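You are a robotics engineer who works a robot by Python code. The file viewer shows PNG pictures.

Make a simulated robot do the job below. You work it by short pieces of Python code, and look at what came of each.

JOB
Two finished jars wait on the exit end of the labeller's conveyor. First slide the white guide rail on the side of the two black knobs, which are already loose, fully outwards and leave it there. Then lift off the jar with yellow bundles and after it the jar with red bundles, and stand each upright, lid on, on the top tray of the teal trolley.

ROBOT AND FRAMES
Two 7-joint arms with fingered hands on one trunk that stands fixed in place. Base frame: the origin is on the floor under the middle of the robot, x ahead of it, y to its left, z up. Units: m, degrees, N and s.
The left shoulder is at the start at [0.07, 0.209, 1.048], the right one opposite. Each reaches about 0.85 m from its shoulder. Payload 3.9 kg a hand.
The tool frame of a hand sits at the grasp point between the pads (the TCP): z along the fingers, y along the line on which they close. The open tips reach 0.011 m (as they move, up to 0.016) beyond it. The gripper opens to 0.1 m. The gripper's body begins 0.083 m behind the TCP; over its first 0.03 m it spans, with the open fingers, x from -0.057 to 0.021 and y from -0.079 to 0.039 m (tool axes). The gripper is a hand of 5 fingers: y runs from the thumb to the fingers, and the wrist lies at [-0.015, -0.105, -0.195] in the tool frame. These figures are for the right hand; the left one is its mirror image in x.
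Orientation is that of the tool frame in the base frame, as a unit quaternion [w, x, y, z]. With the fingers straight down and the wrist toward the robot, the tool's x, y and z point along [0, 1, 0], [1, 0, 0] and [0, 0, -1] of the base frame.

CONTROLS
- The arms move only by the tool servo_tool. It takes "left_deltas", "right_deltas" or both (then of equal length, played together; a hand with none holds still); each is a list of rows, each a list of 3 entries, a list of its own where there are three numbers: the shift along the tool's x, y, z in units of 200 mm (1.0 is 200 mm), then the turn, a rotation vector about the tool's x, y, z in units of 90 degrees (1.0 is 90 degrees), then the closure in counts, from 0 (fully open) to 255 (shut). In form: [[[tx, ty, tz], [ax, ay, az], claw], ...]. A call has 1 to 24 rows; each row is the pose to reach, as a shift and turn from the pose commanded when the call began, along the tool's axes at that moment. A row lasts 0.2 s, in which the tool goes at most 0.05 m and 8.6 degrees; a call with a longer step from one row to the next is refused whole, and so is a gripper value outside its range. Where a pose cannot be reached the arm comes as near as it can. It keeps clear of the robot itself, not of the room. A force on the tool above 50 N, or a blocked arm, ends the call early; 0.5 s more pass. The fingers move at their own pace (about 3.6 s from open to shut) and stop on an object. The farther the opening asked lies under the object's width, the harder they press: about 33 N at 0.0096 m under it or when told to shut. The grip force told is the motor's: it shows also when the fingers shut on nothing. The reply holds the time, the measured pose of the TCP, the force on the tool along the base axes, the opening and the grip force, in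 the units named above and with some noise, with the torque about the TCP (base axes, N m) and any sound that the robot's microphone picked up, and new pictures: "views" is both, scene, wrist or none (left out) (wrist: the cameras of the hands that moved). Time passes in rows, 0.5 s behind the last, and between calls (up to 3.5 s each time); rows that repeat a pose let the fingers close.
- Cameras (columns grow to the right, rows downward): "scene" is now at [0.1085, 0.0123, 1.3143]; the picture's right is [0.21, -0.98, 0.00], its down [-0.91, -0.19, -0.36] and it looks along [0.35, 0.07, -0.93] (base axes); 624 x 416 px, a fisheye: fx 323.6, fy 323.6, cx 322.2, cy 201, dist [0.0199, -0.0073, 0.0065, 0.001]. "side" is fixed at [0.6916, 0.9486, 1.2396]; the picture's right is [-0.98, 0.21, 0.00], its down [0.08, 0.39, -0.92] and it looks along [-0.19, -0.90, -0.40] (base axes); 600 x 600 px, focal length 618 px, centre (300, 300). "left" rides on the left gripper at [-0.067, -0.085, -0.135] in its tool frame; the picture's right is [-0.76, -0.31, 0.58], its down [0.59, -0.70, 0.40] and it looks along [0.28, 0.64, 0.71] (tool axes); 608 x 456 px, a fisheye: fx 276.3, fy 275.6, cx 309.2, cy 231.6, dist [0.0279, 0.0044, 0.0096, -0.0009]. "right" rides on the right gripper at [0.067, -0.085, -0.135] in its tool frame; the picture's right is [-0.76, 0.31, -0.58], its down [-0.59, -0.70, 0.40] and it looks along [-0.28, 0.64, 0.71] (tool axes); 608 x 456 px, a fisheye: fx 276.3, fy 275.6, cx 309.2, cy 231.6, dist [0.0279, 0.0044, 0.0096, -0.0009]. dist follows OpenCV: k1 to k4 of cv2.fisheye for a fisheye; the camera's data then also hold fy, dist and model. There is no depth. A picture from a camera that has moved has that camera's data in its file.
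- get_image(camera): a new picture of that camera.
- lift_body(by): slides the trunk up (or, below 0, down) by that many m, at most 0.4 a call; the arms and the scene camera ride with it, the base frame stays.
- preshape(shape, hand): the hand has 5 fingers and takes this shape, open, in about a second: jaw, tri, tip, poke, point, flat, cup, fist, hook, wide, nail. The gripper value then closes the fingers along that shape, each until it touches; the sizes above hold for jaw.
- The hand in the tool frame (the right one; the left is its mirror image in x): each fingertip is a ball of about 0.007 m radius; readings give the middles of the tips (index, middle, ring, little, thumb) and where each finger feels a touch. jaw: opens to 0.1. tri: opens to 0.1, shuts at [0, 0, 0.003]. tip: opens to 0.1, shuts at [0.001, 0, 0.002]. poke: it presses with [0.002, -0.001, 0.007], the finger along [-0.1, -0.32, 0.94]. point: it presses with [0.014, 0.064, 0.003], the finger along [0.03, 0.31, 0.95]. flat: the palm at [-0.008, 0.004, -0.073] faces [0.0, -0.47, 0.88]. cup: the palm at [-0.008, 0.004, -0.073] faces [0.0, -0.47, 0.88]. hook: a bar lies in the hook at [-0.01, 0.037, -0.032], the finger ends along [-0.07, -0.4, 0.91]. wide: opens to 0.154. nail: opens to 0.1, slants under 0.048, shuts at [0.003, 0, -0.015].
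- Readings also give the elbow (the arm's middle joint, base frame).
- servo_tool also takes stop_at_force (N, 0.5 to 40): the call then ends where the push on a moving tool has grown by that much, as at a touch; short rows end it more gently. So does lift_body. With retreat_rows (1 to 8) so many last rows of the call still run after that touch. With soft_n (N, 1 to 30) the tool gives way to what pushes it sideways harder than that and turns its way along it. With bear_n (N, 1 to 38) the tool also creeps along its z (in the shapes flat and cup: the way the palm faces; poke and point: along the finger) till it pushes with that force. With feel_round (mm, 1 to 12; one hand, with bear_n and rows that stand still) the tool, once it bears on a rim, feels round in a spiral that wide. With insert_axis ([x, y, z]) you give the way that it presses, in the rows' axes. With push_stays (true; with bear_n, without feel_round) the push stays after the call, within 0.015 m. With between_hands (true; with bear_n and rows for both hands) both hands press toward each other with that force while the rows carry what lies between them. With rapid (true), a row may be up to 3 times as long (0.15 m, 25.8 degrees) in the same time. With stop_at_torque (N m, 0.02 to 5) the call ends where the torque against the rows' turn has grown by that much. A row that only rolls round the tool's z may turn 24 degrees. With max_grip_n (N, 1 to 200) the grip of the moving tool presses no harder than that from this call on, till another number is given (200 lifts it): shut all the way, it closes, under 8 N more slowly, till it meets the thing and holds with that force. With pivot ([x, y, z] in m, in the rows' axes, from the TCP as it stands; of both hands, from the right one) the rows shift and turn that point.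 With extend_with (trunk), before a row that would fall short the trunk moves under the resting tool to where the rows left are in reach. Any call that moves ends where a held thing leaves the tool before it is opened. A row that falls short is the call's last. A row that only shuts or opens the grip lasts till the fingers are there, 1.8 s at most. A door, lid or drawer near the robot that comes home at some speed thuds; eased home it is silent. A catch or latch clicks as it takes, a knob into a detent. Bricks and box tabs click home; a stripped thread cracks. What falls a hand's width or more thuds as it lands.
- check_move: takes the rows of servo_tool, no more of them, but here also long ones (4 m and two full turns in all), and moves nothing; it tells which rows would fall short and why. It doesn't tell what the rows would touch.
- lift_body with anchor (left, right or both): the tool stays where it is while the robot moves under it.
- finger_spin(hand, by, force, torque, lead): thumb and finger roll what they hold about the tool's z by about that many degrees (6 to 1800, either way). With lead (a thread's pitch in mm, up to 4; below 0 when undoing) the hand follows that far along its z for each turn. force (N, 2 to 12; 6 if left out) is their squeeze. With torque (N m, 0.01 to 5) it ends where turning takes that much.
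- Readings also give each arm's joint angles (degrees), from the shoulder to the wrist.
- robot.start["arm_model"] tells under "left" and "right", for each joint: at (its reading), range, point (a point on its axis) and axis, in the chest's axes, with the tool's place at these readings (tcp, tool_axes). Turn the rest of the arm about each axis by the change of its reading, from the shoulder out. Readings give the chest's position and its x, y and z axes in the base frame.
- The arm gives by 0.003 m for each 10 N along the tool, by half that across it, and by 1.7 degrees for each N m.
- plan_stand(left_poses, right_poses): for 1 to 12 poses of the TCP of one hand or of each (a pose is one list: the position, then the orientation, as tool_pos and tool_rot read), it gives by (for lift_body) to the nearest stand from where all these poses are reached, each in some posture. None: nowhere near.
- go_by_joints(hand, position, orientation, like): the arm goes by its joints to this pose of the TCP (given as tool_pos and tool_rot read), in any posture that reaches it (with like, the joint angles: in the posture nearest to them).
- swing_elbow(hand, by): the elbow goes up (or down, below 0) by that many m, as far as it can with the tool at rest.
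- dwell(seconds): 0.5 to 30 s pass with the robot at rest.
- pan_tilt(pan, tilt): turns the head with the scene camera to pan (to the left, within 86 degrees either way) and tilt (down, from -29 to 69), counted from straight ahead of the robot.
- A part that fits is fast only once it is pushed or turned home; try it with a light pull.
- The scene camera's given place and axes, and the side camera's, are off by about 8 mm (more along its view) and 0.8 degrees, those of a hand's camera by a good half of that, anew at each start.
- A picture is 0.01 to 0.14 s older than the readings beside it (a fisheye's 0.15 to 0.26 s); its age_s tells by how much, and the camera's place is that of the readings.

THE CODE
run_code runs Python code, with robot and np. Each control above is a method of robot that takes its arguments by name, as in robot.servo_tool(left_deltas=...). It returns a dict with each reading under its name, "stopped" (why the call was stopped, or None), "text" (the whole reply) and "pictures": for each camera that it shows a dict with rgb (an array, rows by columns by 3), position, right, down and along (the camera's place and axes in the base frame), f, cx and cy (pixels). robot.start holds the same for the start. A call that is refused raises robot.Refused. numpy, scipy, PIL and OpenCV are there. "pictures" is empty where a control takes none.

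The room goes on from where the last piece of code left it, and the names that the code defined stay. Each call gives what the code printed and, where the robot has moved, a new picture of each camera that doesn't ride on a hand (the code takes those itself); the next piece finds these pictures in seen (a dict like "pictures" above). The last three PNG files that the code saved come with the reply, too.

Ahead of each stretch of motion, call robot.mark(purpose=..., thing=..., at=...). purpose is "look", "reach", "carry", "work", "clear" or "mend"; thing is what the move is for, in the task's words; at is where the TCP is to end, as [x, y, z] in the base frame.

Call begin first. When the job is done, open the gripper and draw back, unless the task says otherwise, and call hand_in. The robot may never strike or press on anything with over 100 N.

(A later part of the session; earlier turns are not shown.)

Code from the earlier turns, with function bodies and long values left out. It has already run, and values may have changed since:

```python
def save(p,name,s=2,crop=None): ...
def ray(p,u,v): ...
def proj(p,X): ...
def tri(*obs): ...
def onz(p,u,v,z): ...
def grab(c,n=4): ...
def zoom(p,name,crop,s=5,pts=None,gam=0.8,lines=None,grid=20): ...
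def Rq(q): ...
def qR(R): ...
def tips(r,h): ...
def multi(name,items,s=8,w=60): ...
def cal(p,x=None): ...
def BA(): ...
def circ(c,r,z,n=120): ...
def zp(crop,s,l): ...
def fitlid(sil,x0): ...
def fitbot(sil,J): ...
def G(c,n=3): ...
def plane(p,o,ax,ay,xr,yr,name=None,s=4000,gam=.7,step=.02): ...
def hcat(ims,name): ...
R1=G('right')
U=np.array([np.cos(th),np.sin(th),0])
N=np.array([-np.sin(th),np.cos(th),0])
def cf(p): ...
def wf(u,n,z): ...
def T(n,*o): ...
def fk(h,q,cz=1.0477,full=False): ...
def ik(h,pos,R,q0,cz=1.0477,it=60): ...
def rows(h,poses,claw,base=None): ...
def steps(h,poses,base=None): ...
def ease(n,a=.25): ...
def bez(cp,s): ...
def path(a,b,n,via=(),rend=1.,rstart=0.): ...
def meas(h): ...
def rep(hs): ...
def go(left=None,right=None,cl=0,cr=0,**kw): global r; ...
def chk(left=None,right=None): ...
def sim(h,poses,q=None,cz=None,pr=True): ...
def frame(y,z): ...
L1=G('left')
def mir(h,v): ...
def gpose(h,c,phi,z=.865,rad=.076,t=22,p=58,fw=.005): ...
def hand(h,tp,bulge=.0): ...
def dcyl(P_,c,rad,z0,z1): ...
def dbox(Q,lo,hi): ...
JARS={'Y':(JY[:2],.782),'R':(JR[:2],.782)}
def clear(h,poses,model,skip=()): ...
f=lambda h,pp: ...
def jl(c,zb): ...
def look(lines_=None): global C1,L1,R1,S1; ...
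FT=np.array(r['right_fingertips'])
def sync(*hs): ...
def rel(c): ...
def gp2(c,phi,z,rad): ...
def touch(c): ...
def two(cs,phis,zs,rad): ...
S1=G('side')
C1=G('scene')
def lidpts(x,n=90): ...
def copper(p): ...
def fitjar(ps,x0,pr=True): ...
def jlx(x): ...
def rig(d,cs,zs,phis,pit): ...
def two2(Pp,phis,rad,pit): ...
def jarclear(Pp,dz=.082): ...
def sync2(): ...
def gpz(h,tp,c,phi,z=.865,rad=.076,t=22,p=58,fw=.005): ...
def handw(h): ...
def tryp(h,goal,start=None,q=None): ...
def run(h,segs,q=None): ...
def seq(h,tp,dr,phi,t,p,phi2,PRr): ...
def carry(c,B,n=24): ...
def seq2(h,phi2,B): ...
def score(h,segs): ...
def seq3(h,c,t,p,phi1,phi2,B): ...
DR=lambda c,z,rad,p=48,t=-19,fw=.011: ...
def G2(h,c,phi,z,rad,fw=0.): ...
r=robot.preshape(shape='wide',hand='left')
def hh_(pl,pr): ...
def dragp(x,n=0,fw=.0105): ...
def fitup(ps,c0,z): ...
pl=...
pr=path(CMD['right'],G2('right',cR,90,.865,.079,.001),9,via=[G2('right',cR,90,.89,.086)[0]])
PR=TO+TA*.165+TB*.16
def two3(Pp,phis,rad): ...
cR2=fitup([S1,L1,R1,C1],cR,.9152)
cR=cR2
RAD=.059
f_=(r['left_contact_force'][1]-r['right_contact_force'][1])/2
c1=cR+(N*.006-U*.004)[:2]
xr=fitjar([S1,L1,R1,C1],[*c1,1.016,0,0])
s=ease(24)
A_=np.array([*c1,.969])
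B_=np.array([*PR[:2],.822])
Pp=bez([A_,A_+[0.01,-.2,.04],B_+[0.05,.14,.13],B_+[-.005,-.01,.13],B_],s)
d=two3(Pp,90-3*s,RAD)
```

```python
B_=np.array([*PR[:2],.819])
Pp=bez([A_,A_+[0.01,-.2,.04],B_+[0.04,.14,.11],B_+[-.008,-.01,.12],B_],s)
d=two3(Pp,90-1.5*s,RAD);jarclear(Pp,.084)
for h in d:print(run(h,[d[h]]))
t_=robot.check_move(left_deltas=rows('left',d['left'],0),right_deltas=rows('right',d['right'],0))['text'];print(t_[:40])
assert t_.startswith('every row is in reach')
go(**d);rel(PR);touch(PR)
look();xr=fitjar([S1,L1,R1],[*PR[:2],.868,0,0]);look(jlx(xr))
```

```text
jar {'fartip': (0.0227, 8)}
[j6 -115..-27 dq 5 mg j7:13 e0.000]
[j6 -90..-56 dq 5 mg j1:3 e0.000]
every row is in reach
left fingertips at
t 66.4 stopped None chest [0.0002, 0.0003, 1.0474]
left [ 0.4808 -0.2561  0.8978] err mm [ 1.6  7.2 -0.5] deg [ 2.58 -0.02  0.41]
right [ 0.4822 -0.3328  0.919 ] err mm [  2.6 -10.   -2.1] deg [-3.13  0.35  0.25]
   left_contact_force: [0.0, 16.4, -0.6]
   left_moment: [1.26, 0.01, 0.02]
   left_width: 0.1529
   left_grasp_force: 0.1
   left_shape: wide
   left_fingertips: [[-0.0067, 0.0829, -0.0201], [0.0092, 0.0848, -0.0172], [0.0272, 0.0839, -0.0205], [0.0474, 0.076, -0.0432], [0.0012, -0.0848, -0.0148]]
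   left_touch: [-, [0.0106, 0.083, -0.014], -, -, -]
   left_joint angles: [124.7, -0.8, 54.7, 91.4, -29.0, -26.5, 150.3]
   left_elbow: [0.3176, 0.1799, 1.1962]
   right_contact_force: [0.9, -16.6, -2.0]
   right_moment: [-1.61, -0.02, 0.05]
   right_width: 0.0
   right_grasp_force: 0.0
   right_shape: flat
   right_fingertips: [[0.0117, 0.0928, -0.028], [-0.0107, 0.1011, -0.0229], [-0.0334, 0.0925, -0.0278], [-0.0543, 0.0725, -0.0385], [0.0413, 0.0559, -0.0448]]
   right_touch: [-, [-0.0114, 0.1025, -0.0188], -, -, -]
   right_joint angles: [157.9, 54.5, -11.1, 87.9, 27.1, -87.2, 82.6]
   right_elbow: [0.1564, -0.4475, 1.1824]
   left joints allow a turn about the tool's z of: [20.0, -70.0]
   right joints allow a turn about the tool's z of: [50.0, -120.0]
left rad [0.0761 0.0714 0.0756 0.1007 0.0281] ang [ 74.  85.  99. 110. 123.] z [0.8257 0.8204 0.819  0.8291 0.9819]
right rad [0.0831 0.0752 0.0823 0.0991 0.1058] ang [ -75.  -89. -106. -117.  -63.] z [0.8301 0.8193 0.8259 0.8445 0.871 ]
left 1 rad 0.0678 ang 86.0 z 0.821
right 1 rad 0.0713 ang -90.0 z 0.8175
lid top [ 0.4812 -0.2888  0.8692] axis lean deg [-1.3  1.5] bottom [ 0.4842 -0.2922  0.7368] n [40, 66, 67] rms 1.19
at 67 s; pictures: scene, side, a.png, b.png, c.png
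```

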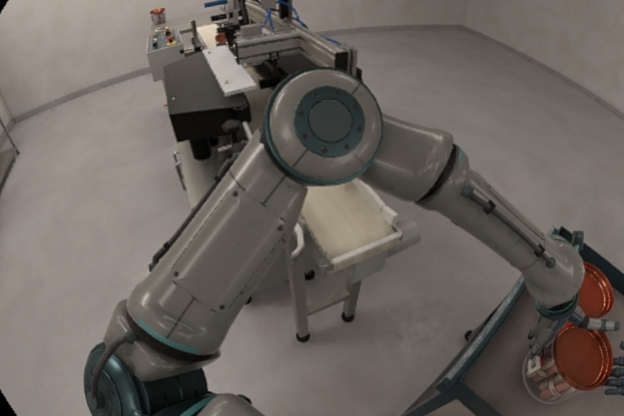

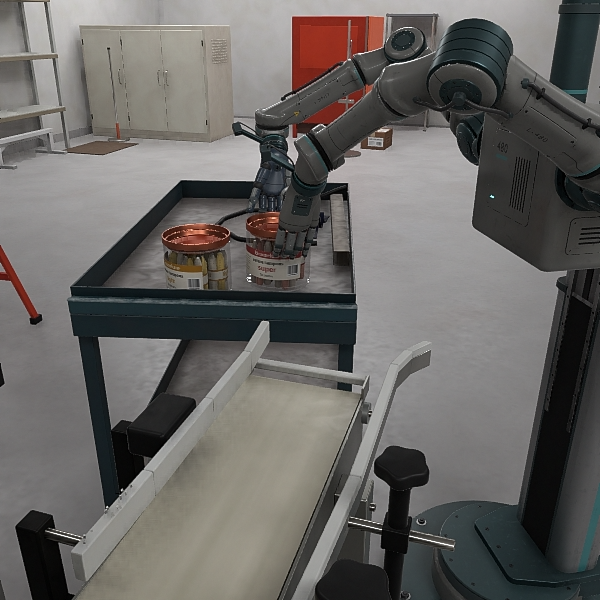

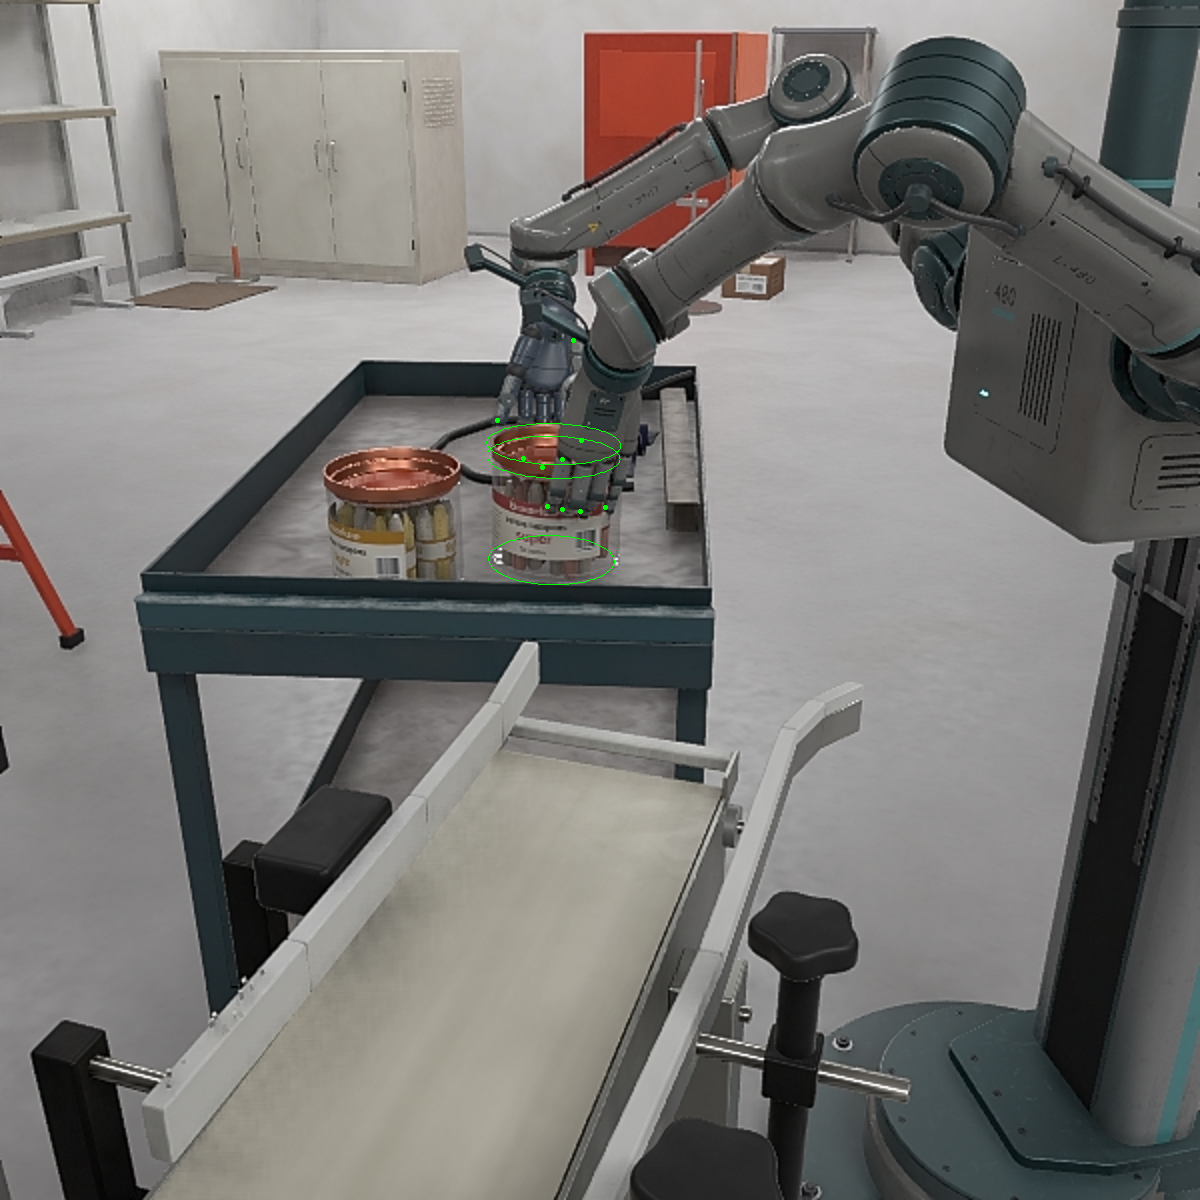

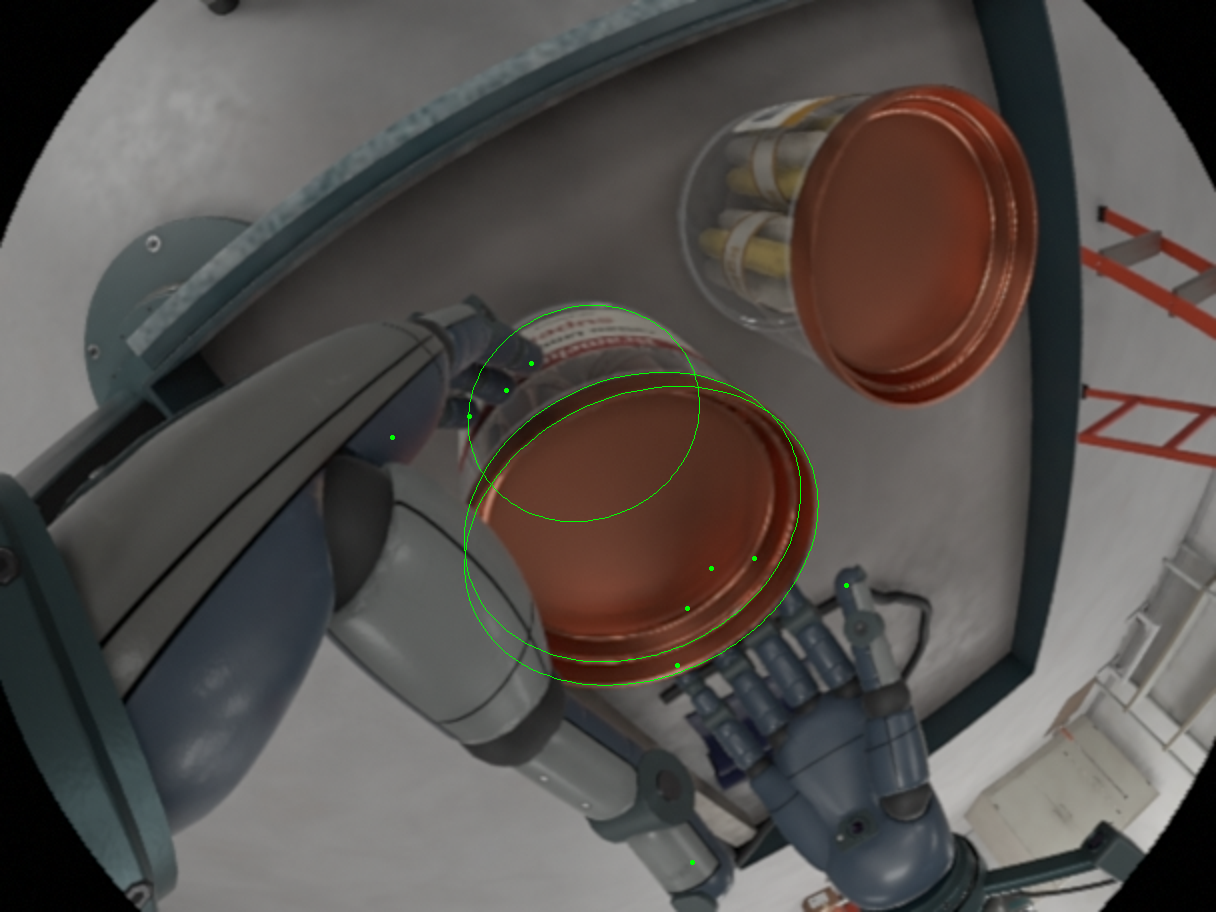

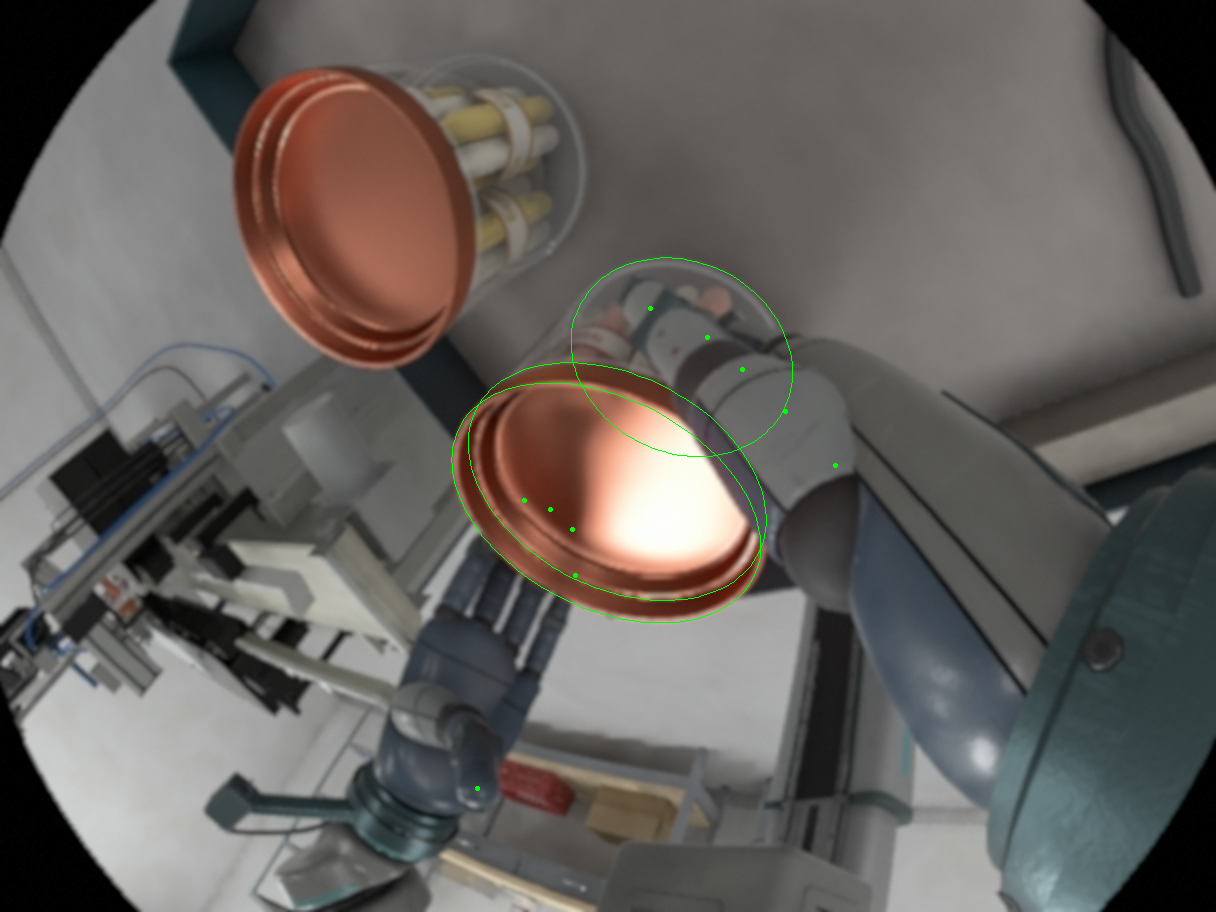

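```python
go(**two3([[*PR[:2],z] for z in(.816,.811,.807,.804,.802,.8005)],88.5,RAD));rel(PR);touch(PR)
look();xr=fitjar([S1,L1,R1],[*PR[:2],.853,0,0])
import os
for f in('a.png','b.png','c.png'):os.remove(f)
```

```text
t 68.3 stopped None chest [-0.0001, 0.0004, 1.0474]
left [ 0.4807 -0.2563  0.8787] err mm [ 1.5  7.  -1.1] deg [ 2.73 -0.2   0.57]
right [ 0.4839 -0.3326  0.8995] err mm [ 4.3 -9.8 -3.1] deg [-3.29  0.35  0.25]
   left_contact_force: [0.2, 18.4, 0.0]
   left_moment: [1.36, -0.05, 0.03]
   left_width: 0.1529
   left_grasp_force: 0.1
   left_shape: wide
   left_fingertips: [[-0.0067, 0.0829, -0.0201], [0.0117, 0.0837, -0.0164], [0.0272, 0.0839, -0.0205], [0.0474, 0.076, -0.0432], [0.0012, -0.0848, -0.0148]]
   left_touch: [-, [0.0117, 0.083, -0.0128], -, -, -]
   left_joint angles: [123.1, -1.9, 53.3, 90.8, -29.6, -24.5, 149.0]
   left_elbow: [0.3189, 0.1733, 1.1905]
   right_contact_force: [0.1, -18.2, -1.5]
   right_moment: [-1.79, 0.03, 0.05]
   right_width: 0.0
   right_grasp_force: 0.1
   right_shape: flat
   right_fingertips: [[0.0117, 0.0928, -0.028], [-0.0096, 0.1024, -0.0228], [-0.0334, 0.0925, -0.0278], [-0.0543, 0.0725, -0.0385], [0.0413, 0.0559, -0.0448]]
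   right_touch: [-, [-0.0105, 0.1018, -0.0184], -, -, -]
   right_joint angles: [154.7, 55.2, -10.1, 87.5, 26.4, -85.1, 80.2]
   right_elbow: [0.1648, -0.4481, 1.1788]
   left joints allow a turn about the tool's z of: [20.0, -70.0]
   right joints allow a turn about the tool's z of: [60.0, -110.0]
left rad [0.0761 0.0703 0.0755 0.1006 0.0279] ang [ 74.  87.  99. 110. 125.] z [0.8068 0.8018 0.8    0.81   0.9628]
right rad [0.0836 0.0754 0.0819 0.0983 0.1065] ang [ -73.  -87. -105. -117.  -62.] z [0.8107 0.7987 0.8065 0.8251 0.8516]
left 1 rad 0.0666 ang 87.0 z 0.8015
right 1 rad 0.071 ang -88.0 z 0.7989
lid top [ 0.4834 -0.2908  0.8518] axis lean deg [1.1 0.4] bottom [ 0.4809 -0.2917  0.7193] n [38, 68, 64] rms 1.15
at 68 s; pictures: scene, side
```

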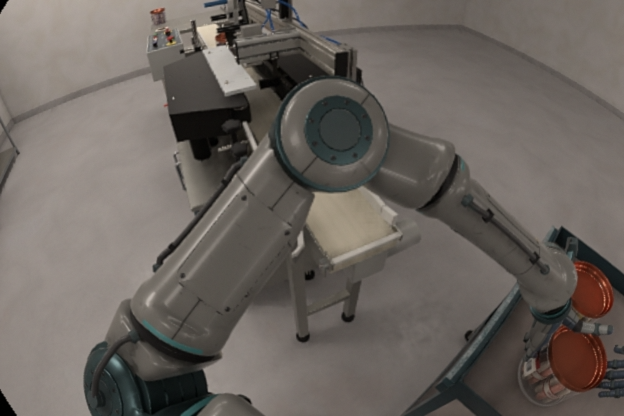

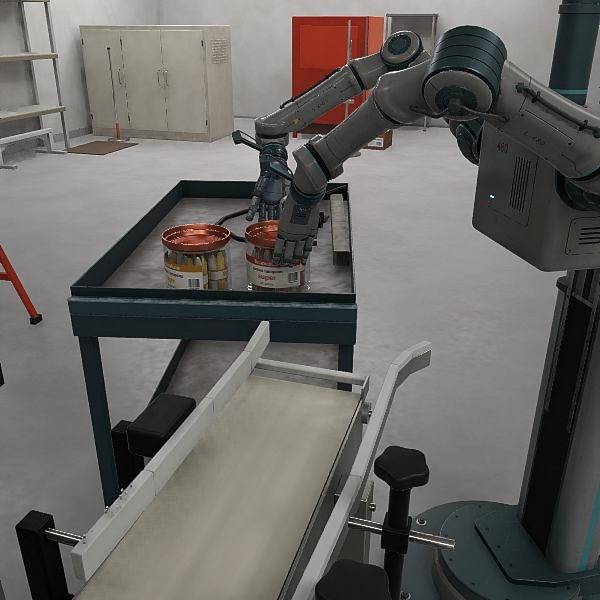

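```python
JARS['R']=(xr[:2].copy(),.7195)
seqs=[(.7985,.060),(.797,.064),(.796,.071),(.796,.081),(.797,.093),(.802,.106),(.816,.118),(.84,.129),(.87,.139),(.90,.148),(.928,.156),(.948,.161),(.958,.164)]
d=two3([[*PR[:2],z] for z,_ in seqs],88.5,[a for _,a in seqs])
clear('left',d['left'][4:],handw('left'));clear('right',d['right'][4:],hand('right',FT))
for h in d:print(run(h,[d[h]]))
robot.mark(purpose='clear',thing='jar with red bundles',at=d['left'][-1][0].round(4).tolist())
go(**d)
look();xr=fitjar([S1,L1,R1],[*PR[:2],.853,0,0]);xy=fitjar([S1,L1,R1],[*JARS['Y'][0],.853,0,0]);look()
```

```text
left {'jarR': (0.0199, 0)}
right {'jarR': (0.0142, 0), 'lidR': (0.029, 0)}
[j6 -44..-20 dq 4 mg j2:21 e0.000]
[j6 -127..-85 dq 5 mg j1:10 e0.000]
t 71.4 stopped None chest [-0.0001, 0.0005, 1.0475]
left [ 0.4823 -0.1588  1.04  ] err mm [ 0.3 -0.5  2.7] deg [-0.11  0.03  0.18]
right [ 0.4816 -0.427   1.0603] err mm [4.7 0.8 0.2] deg [0.12 0.23 0.18]
   left_contact_force: [-0.3, -0.4, -0.5]
   left_moment: [-0.02, 0.02, -0.01]
   left_width: 0.1529
   left_grasp_force: 0.0
   left_shape: wide
   left_fingertips: [[-0.0067, 0.0829, -0.0201], [0.0117, 0.0837, -0.0164], [0.0272, 0.0839, -0.0205], [0.0474, 0.076, -0.0432], [0.0012, -0.0848, -0.0148]]
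   left_joint angles: [136.4, 22.2, 60.7, 100.7, -19.2, -45.1, 149.0]
   left_elbow: [0.2711, 0.2929, 1.2375]
   right_contact_force: [0.1, 1.3, 0.7]
   right_moment: [0.0, 0.01, -0.04]
   right_width: 0.0
   right_grasp_force: 0.0
   right_shape: flat
   right_fingertips: [[0.0117, 0.0928, -0.028], [-0.0107, 0.1022, -0.023], [-0.0334, 0.0925, -0.0278], [-0.0543, 0.0725, -0.0385], [0.0413, 0.0559, -0.0448]]
   right_joint angles: [156.7, 54.4, -5.1, 59.2, 49.2, -128.5, 109.2]
   right_elbow: [0.1652, -0.4458, 1.1873]
   left joints allow a turn about the tool's z of: [80.0, -60.0]
   right joints allow a turn about the tool's z of: [10.0, -170.0]
lid top [ 0.4804 -0.2813  0.853 ] axis lean deg [2.1 0.4] bottom [ 0.4755 -0.2822  0.7206] n [75, 77, 51] rms 1.06
lid top [ 0.6542 -0.2956  0.8521] axis lean deg [-0.  -0.2] bottom [ 0.6542 -0.2951  0.7196] n [74, 84, 87] rms 0.94
at 71 s; pictures: scene, side, a.png, b.png, c.png
```

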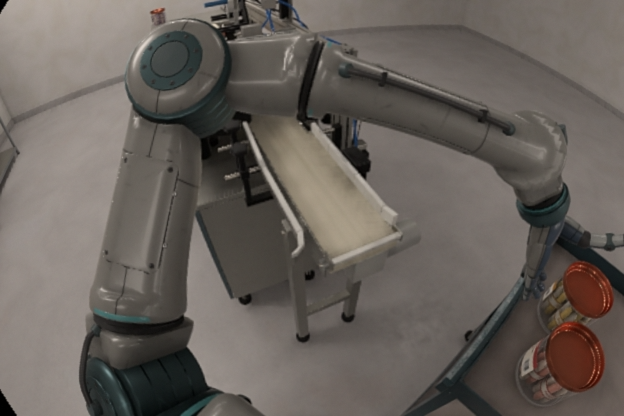

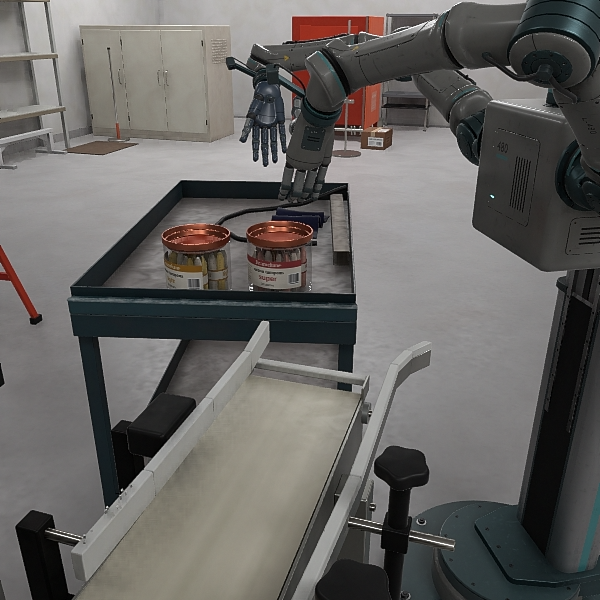

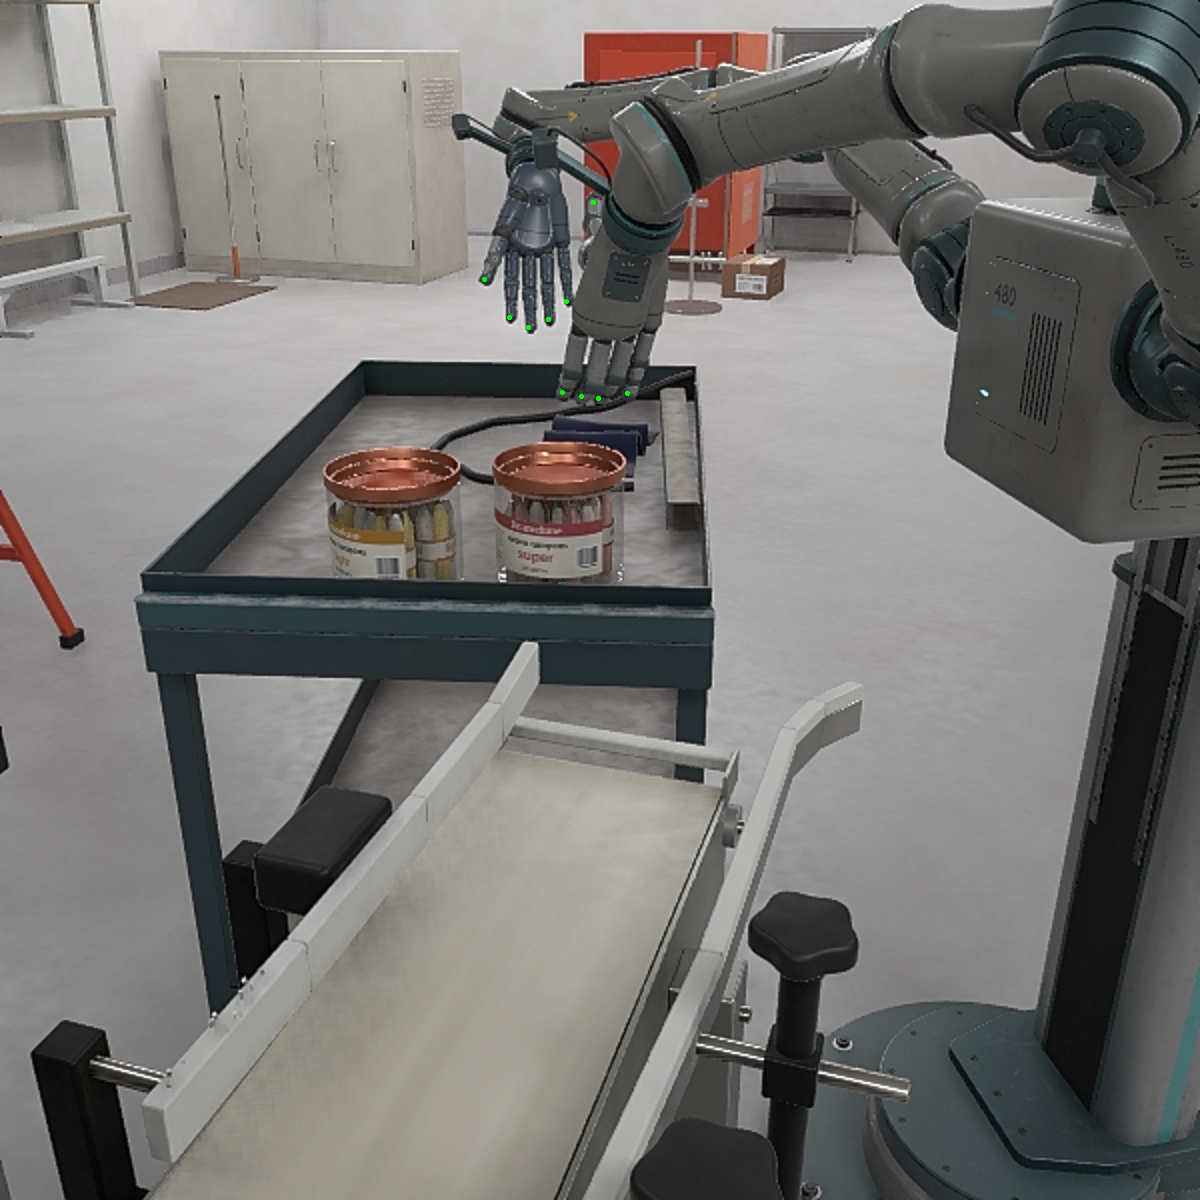

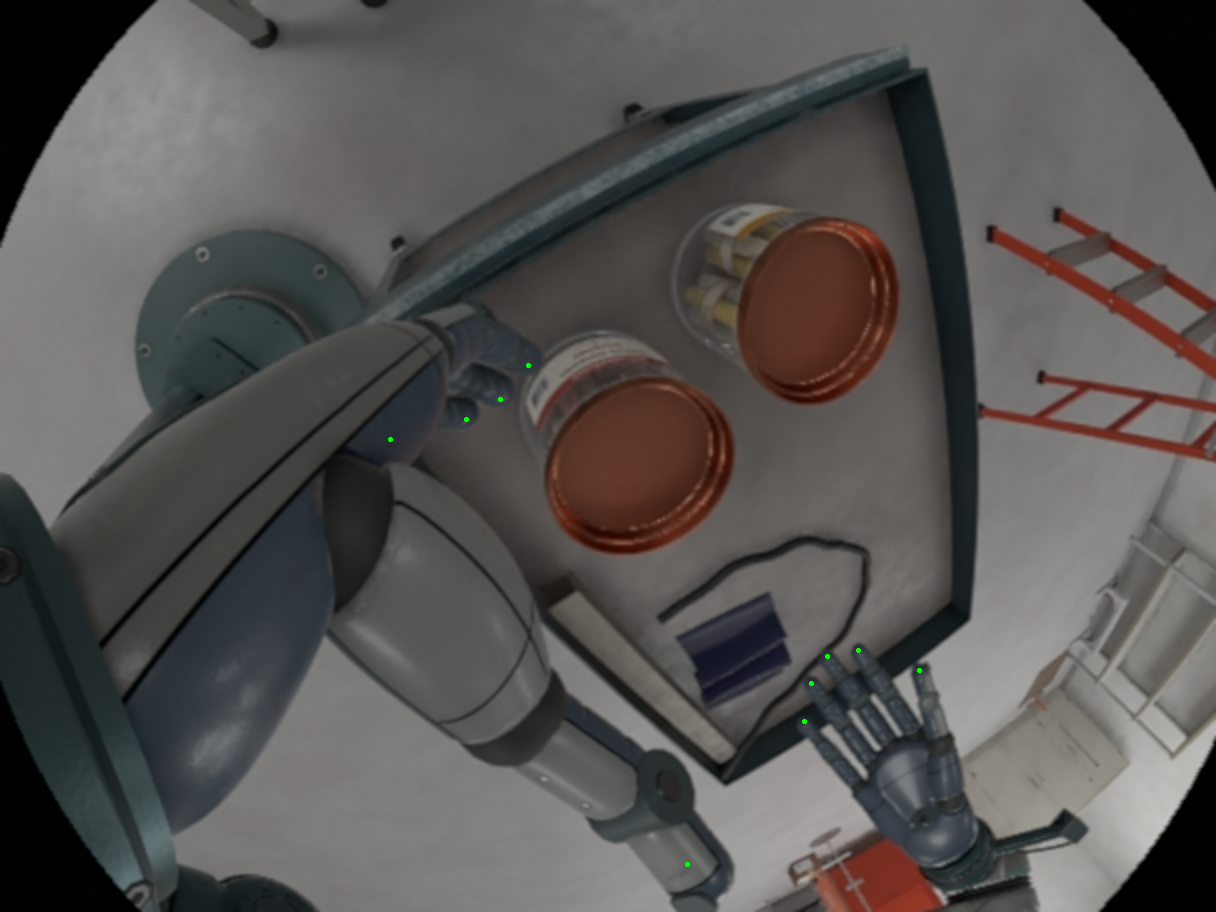

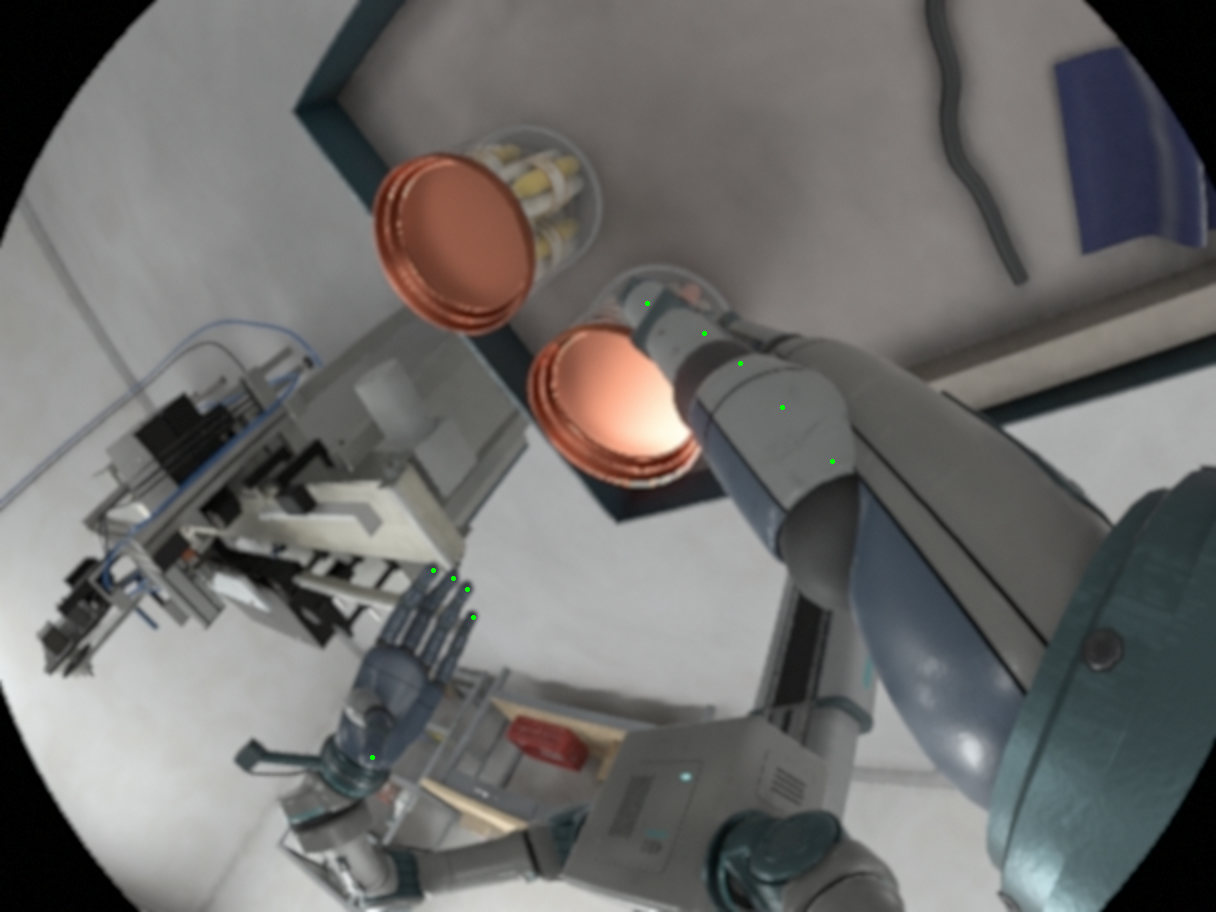

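```python
zoom(S1,'a.png',(150,205,330,305),7,grid=0);zoom(S1,'b.png',(330,490,470,570),6,grid=10);zoom(C1,'c.png',(500,250,624,416),6,grid=0)
```

```text
at 71 s; pictures: a.png, b.png, c.png
```

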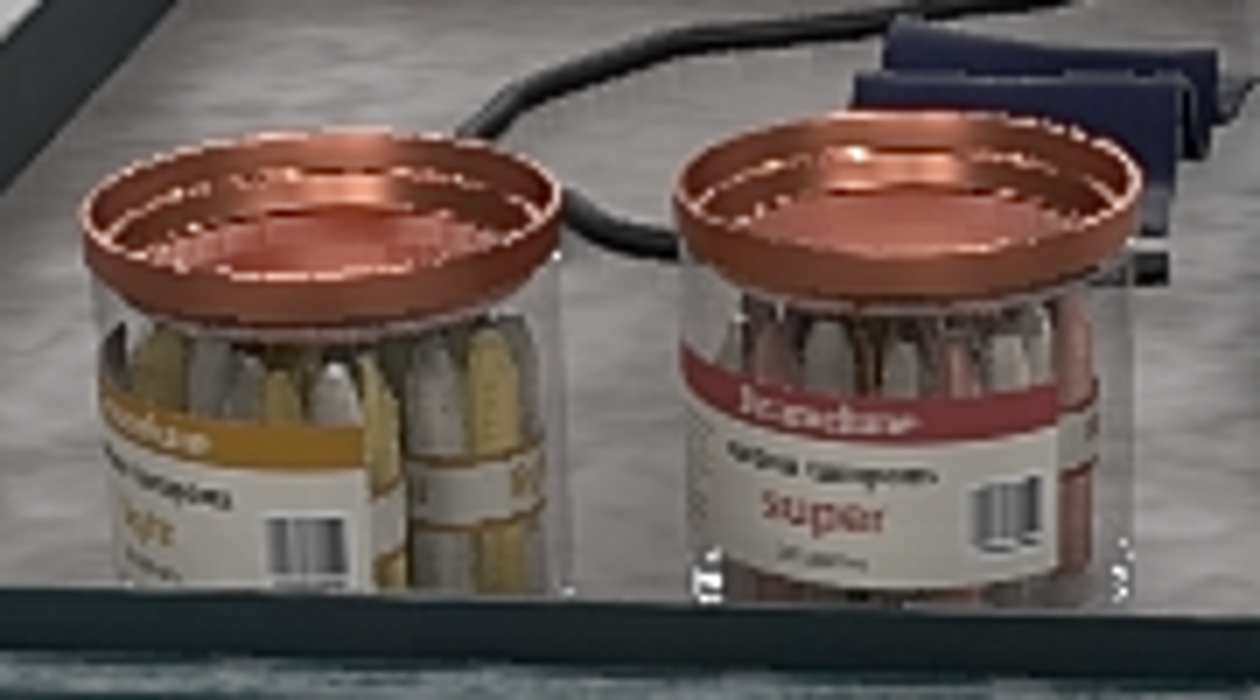

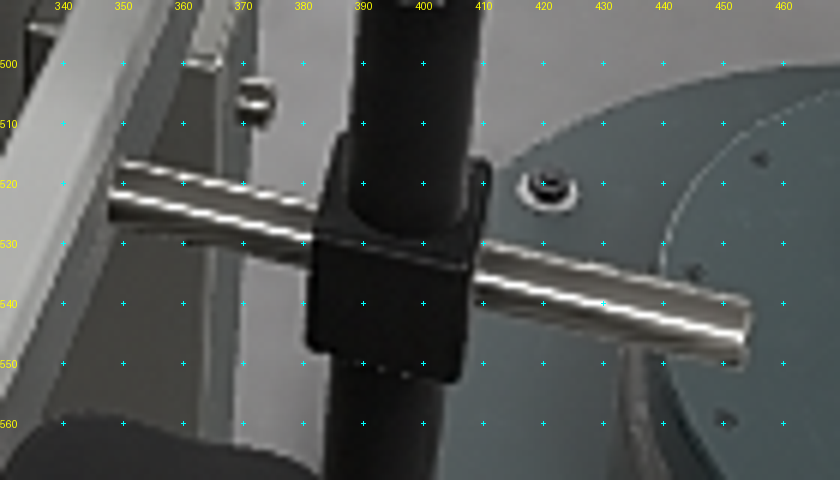

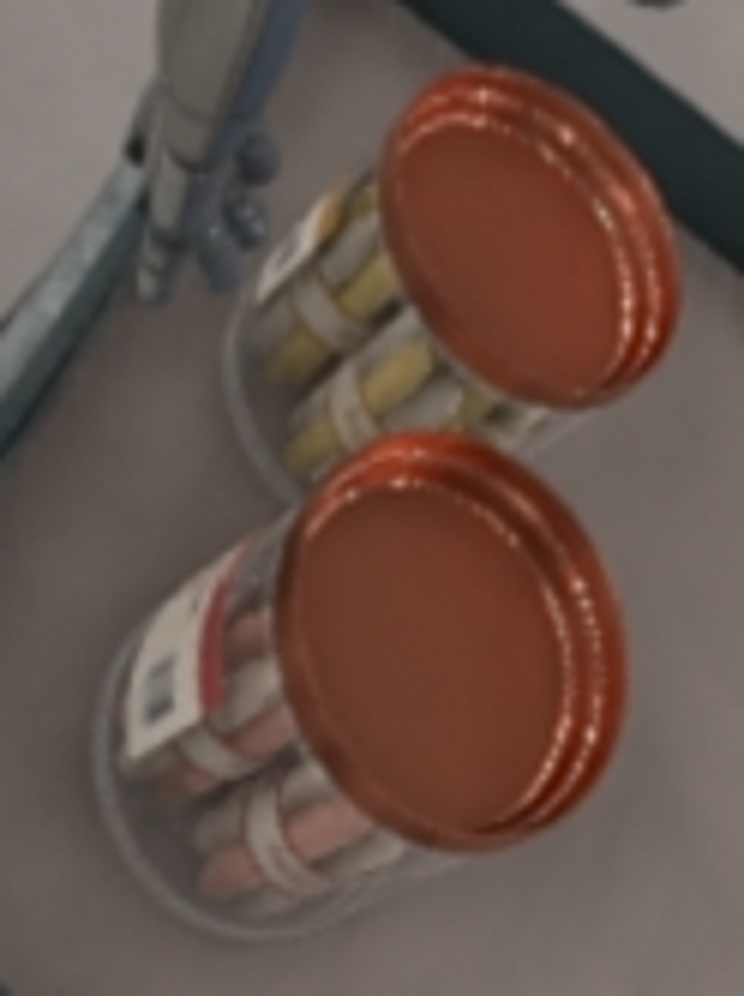

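Request:
hand_in()

```text
Handed in.
```

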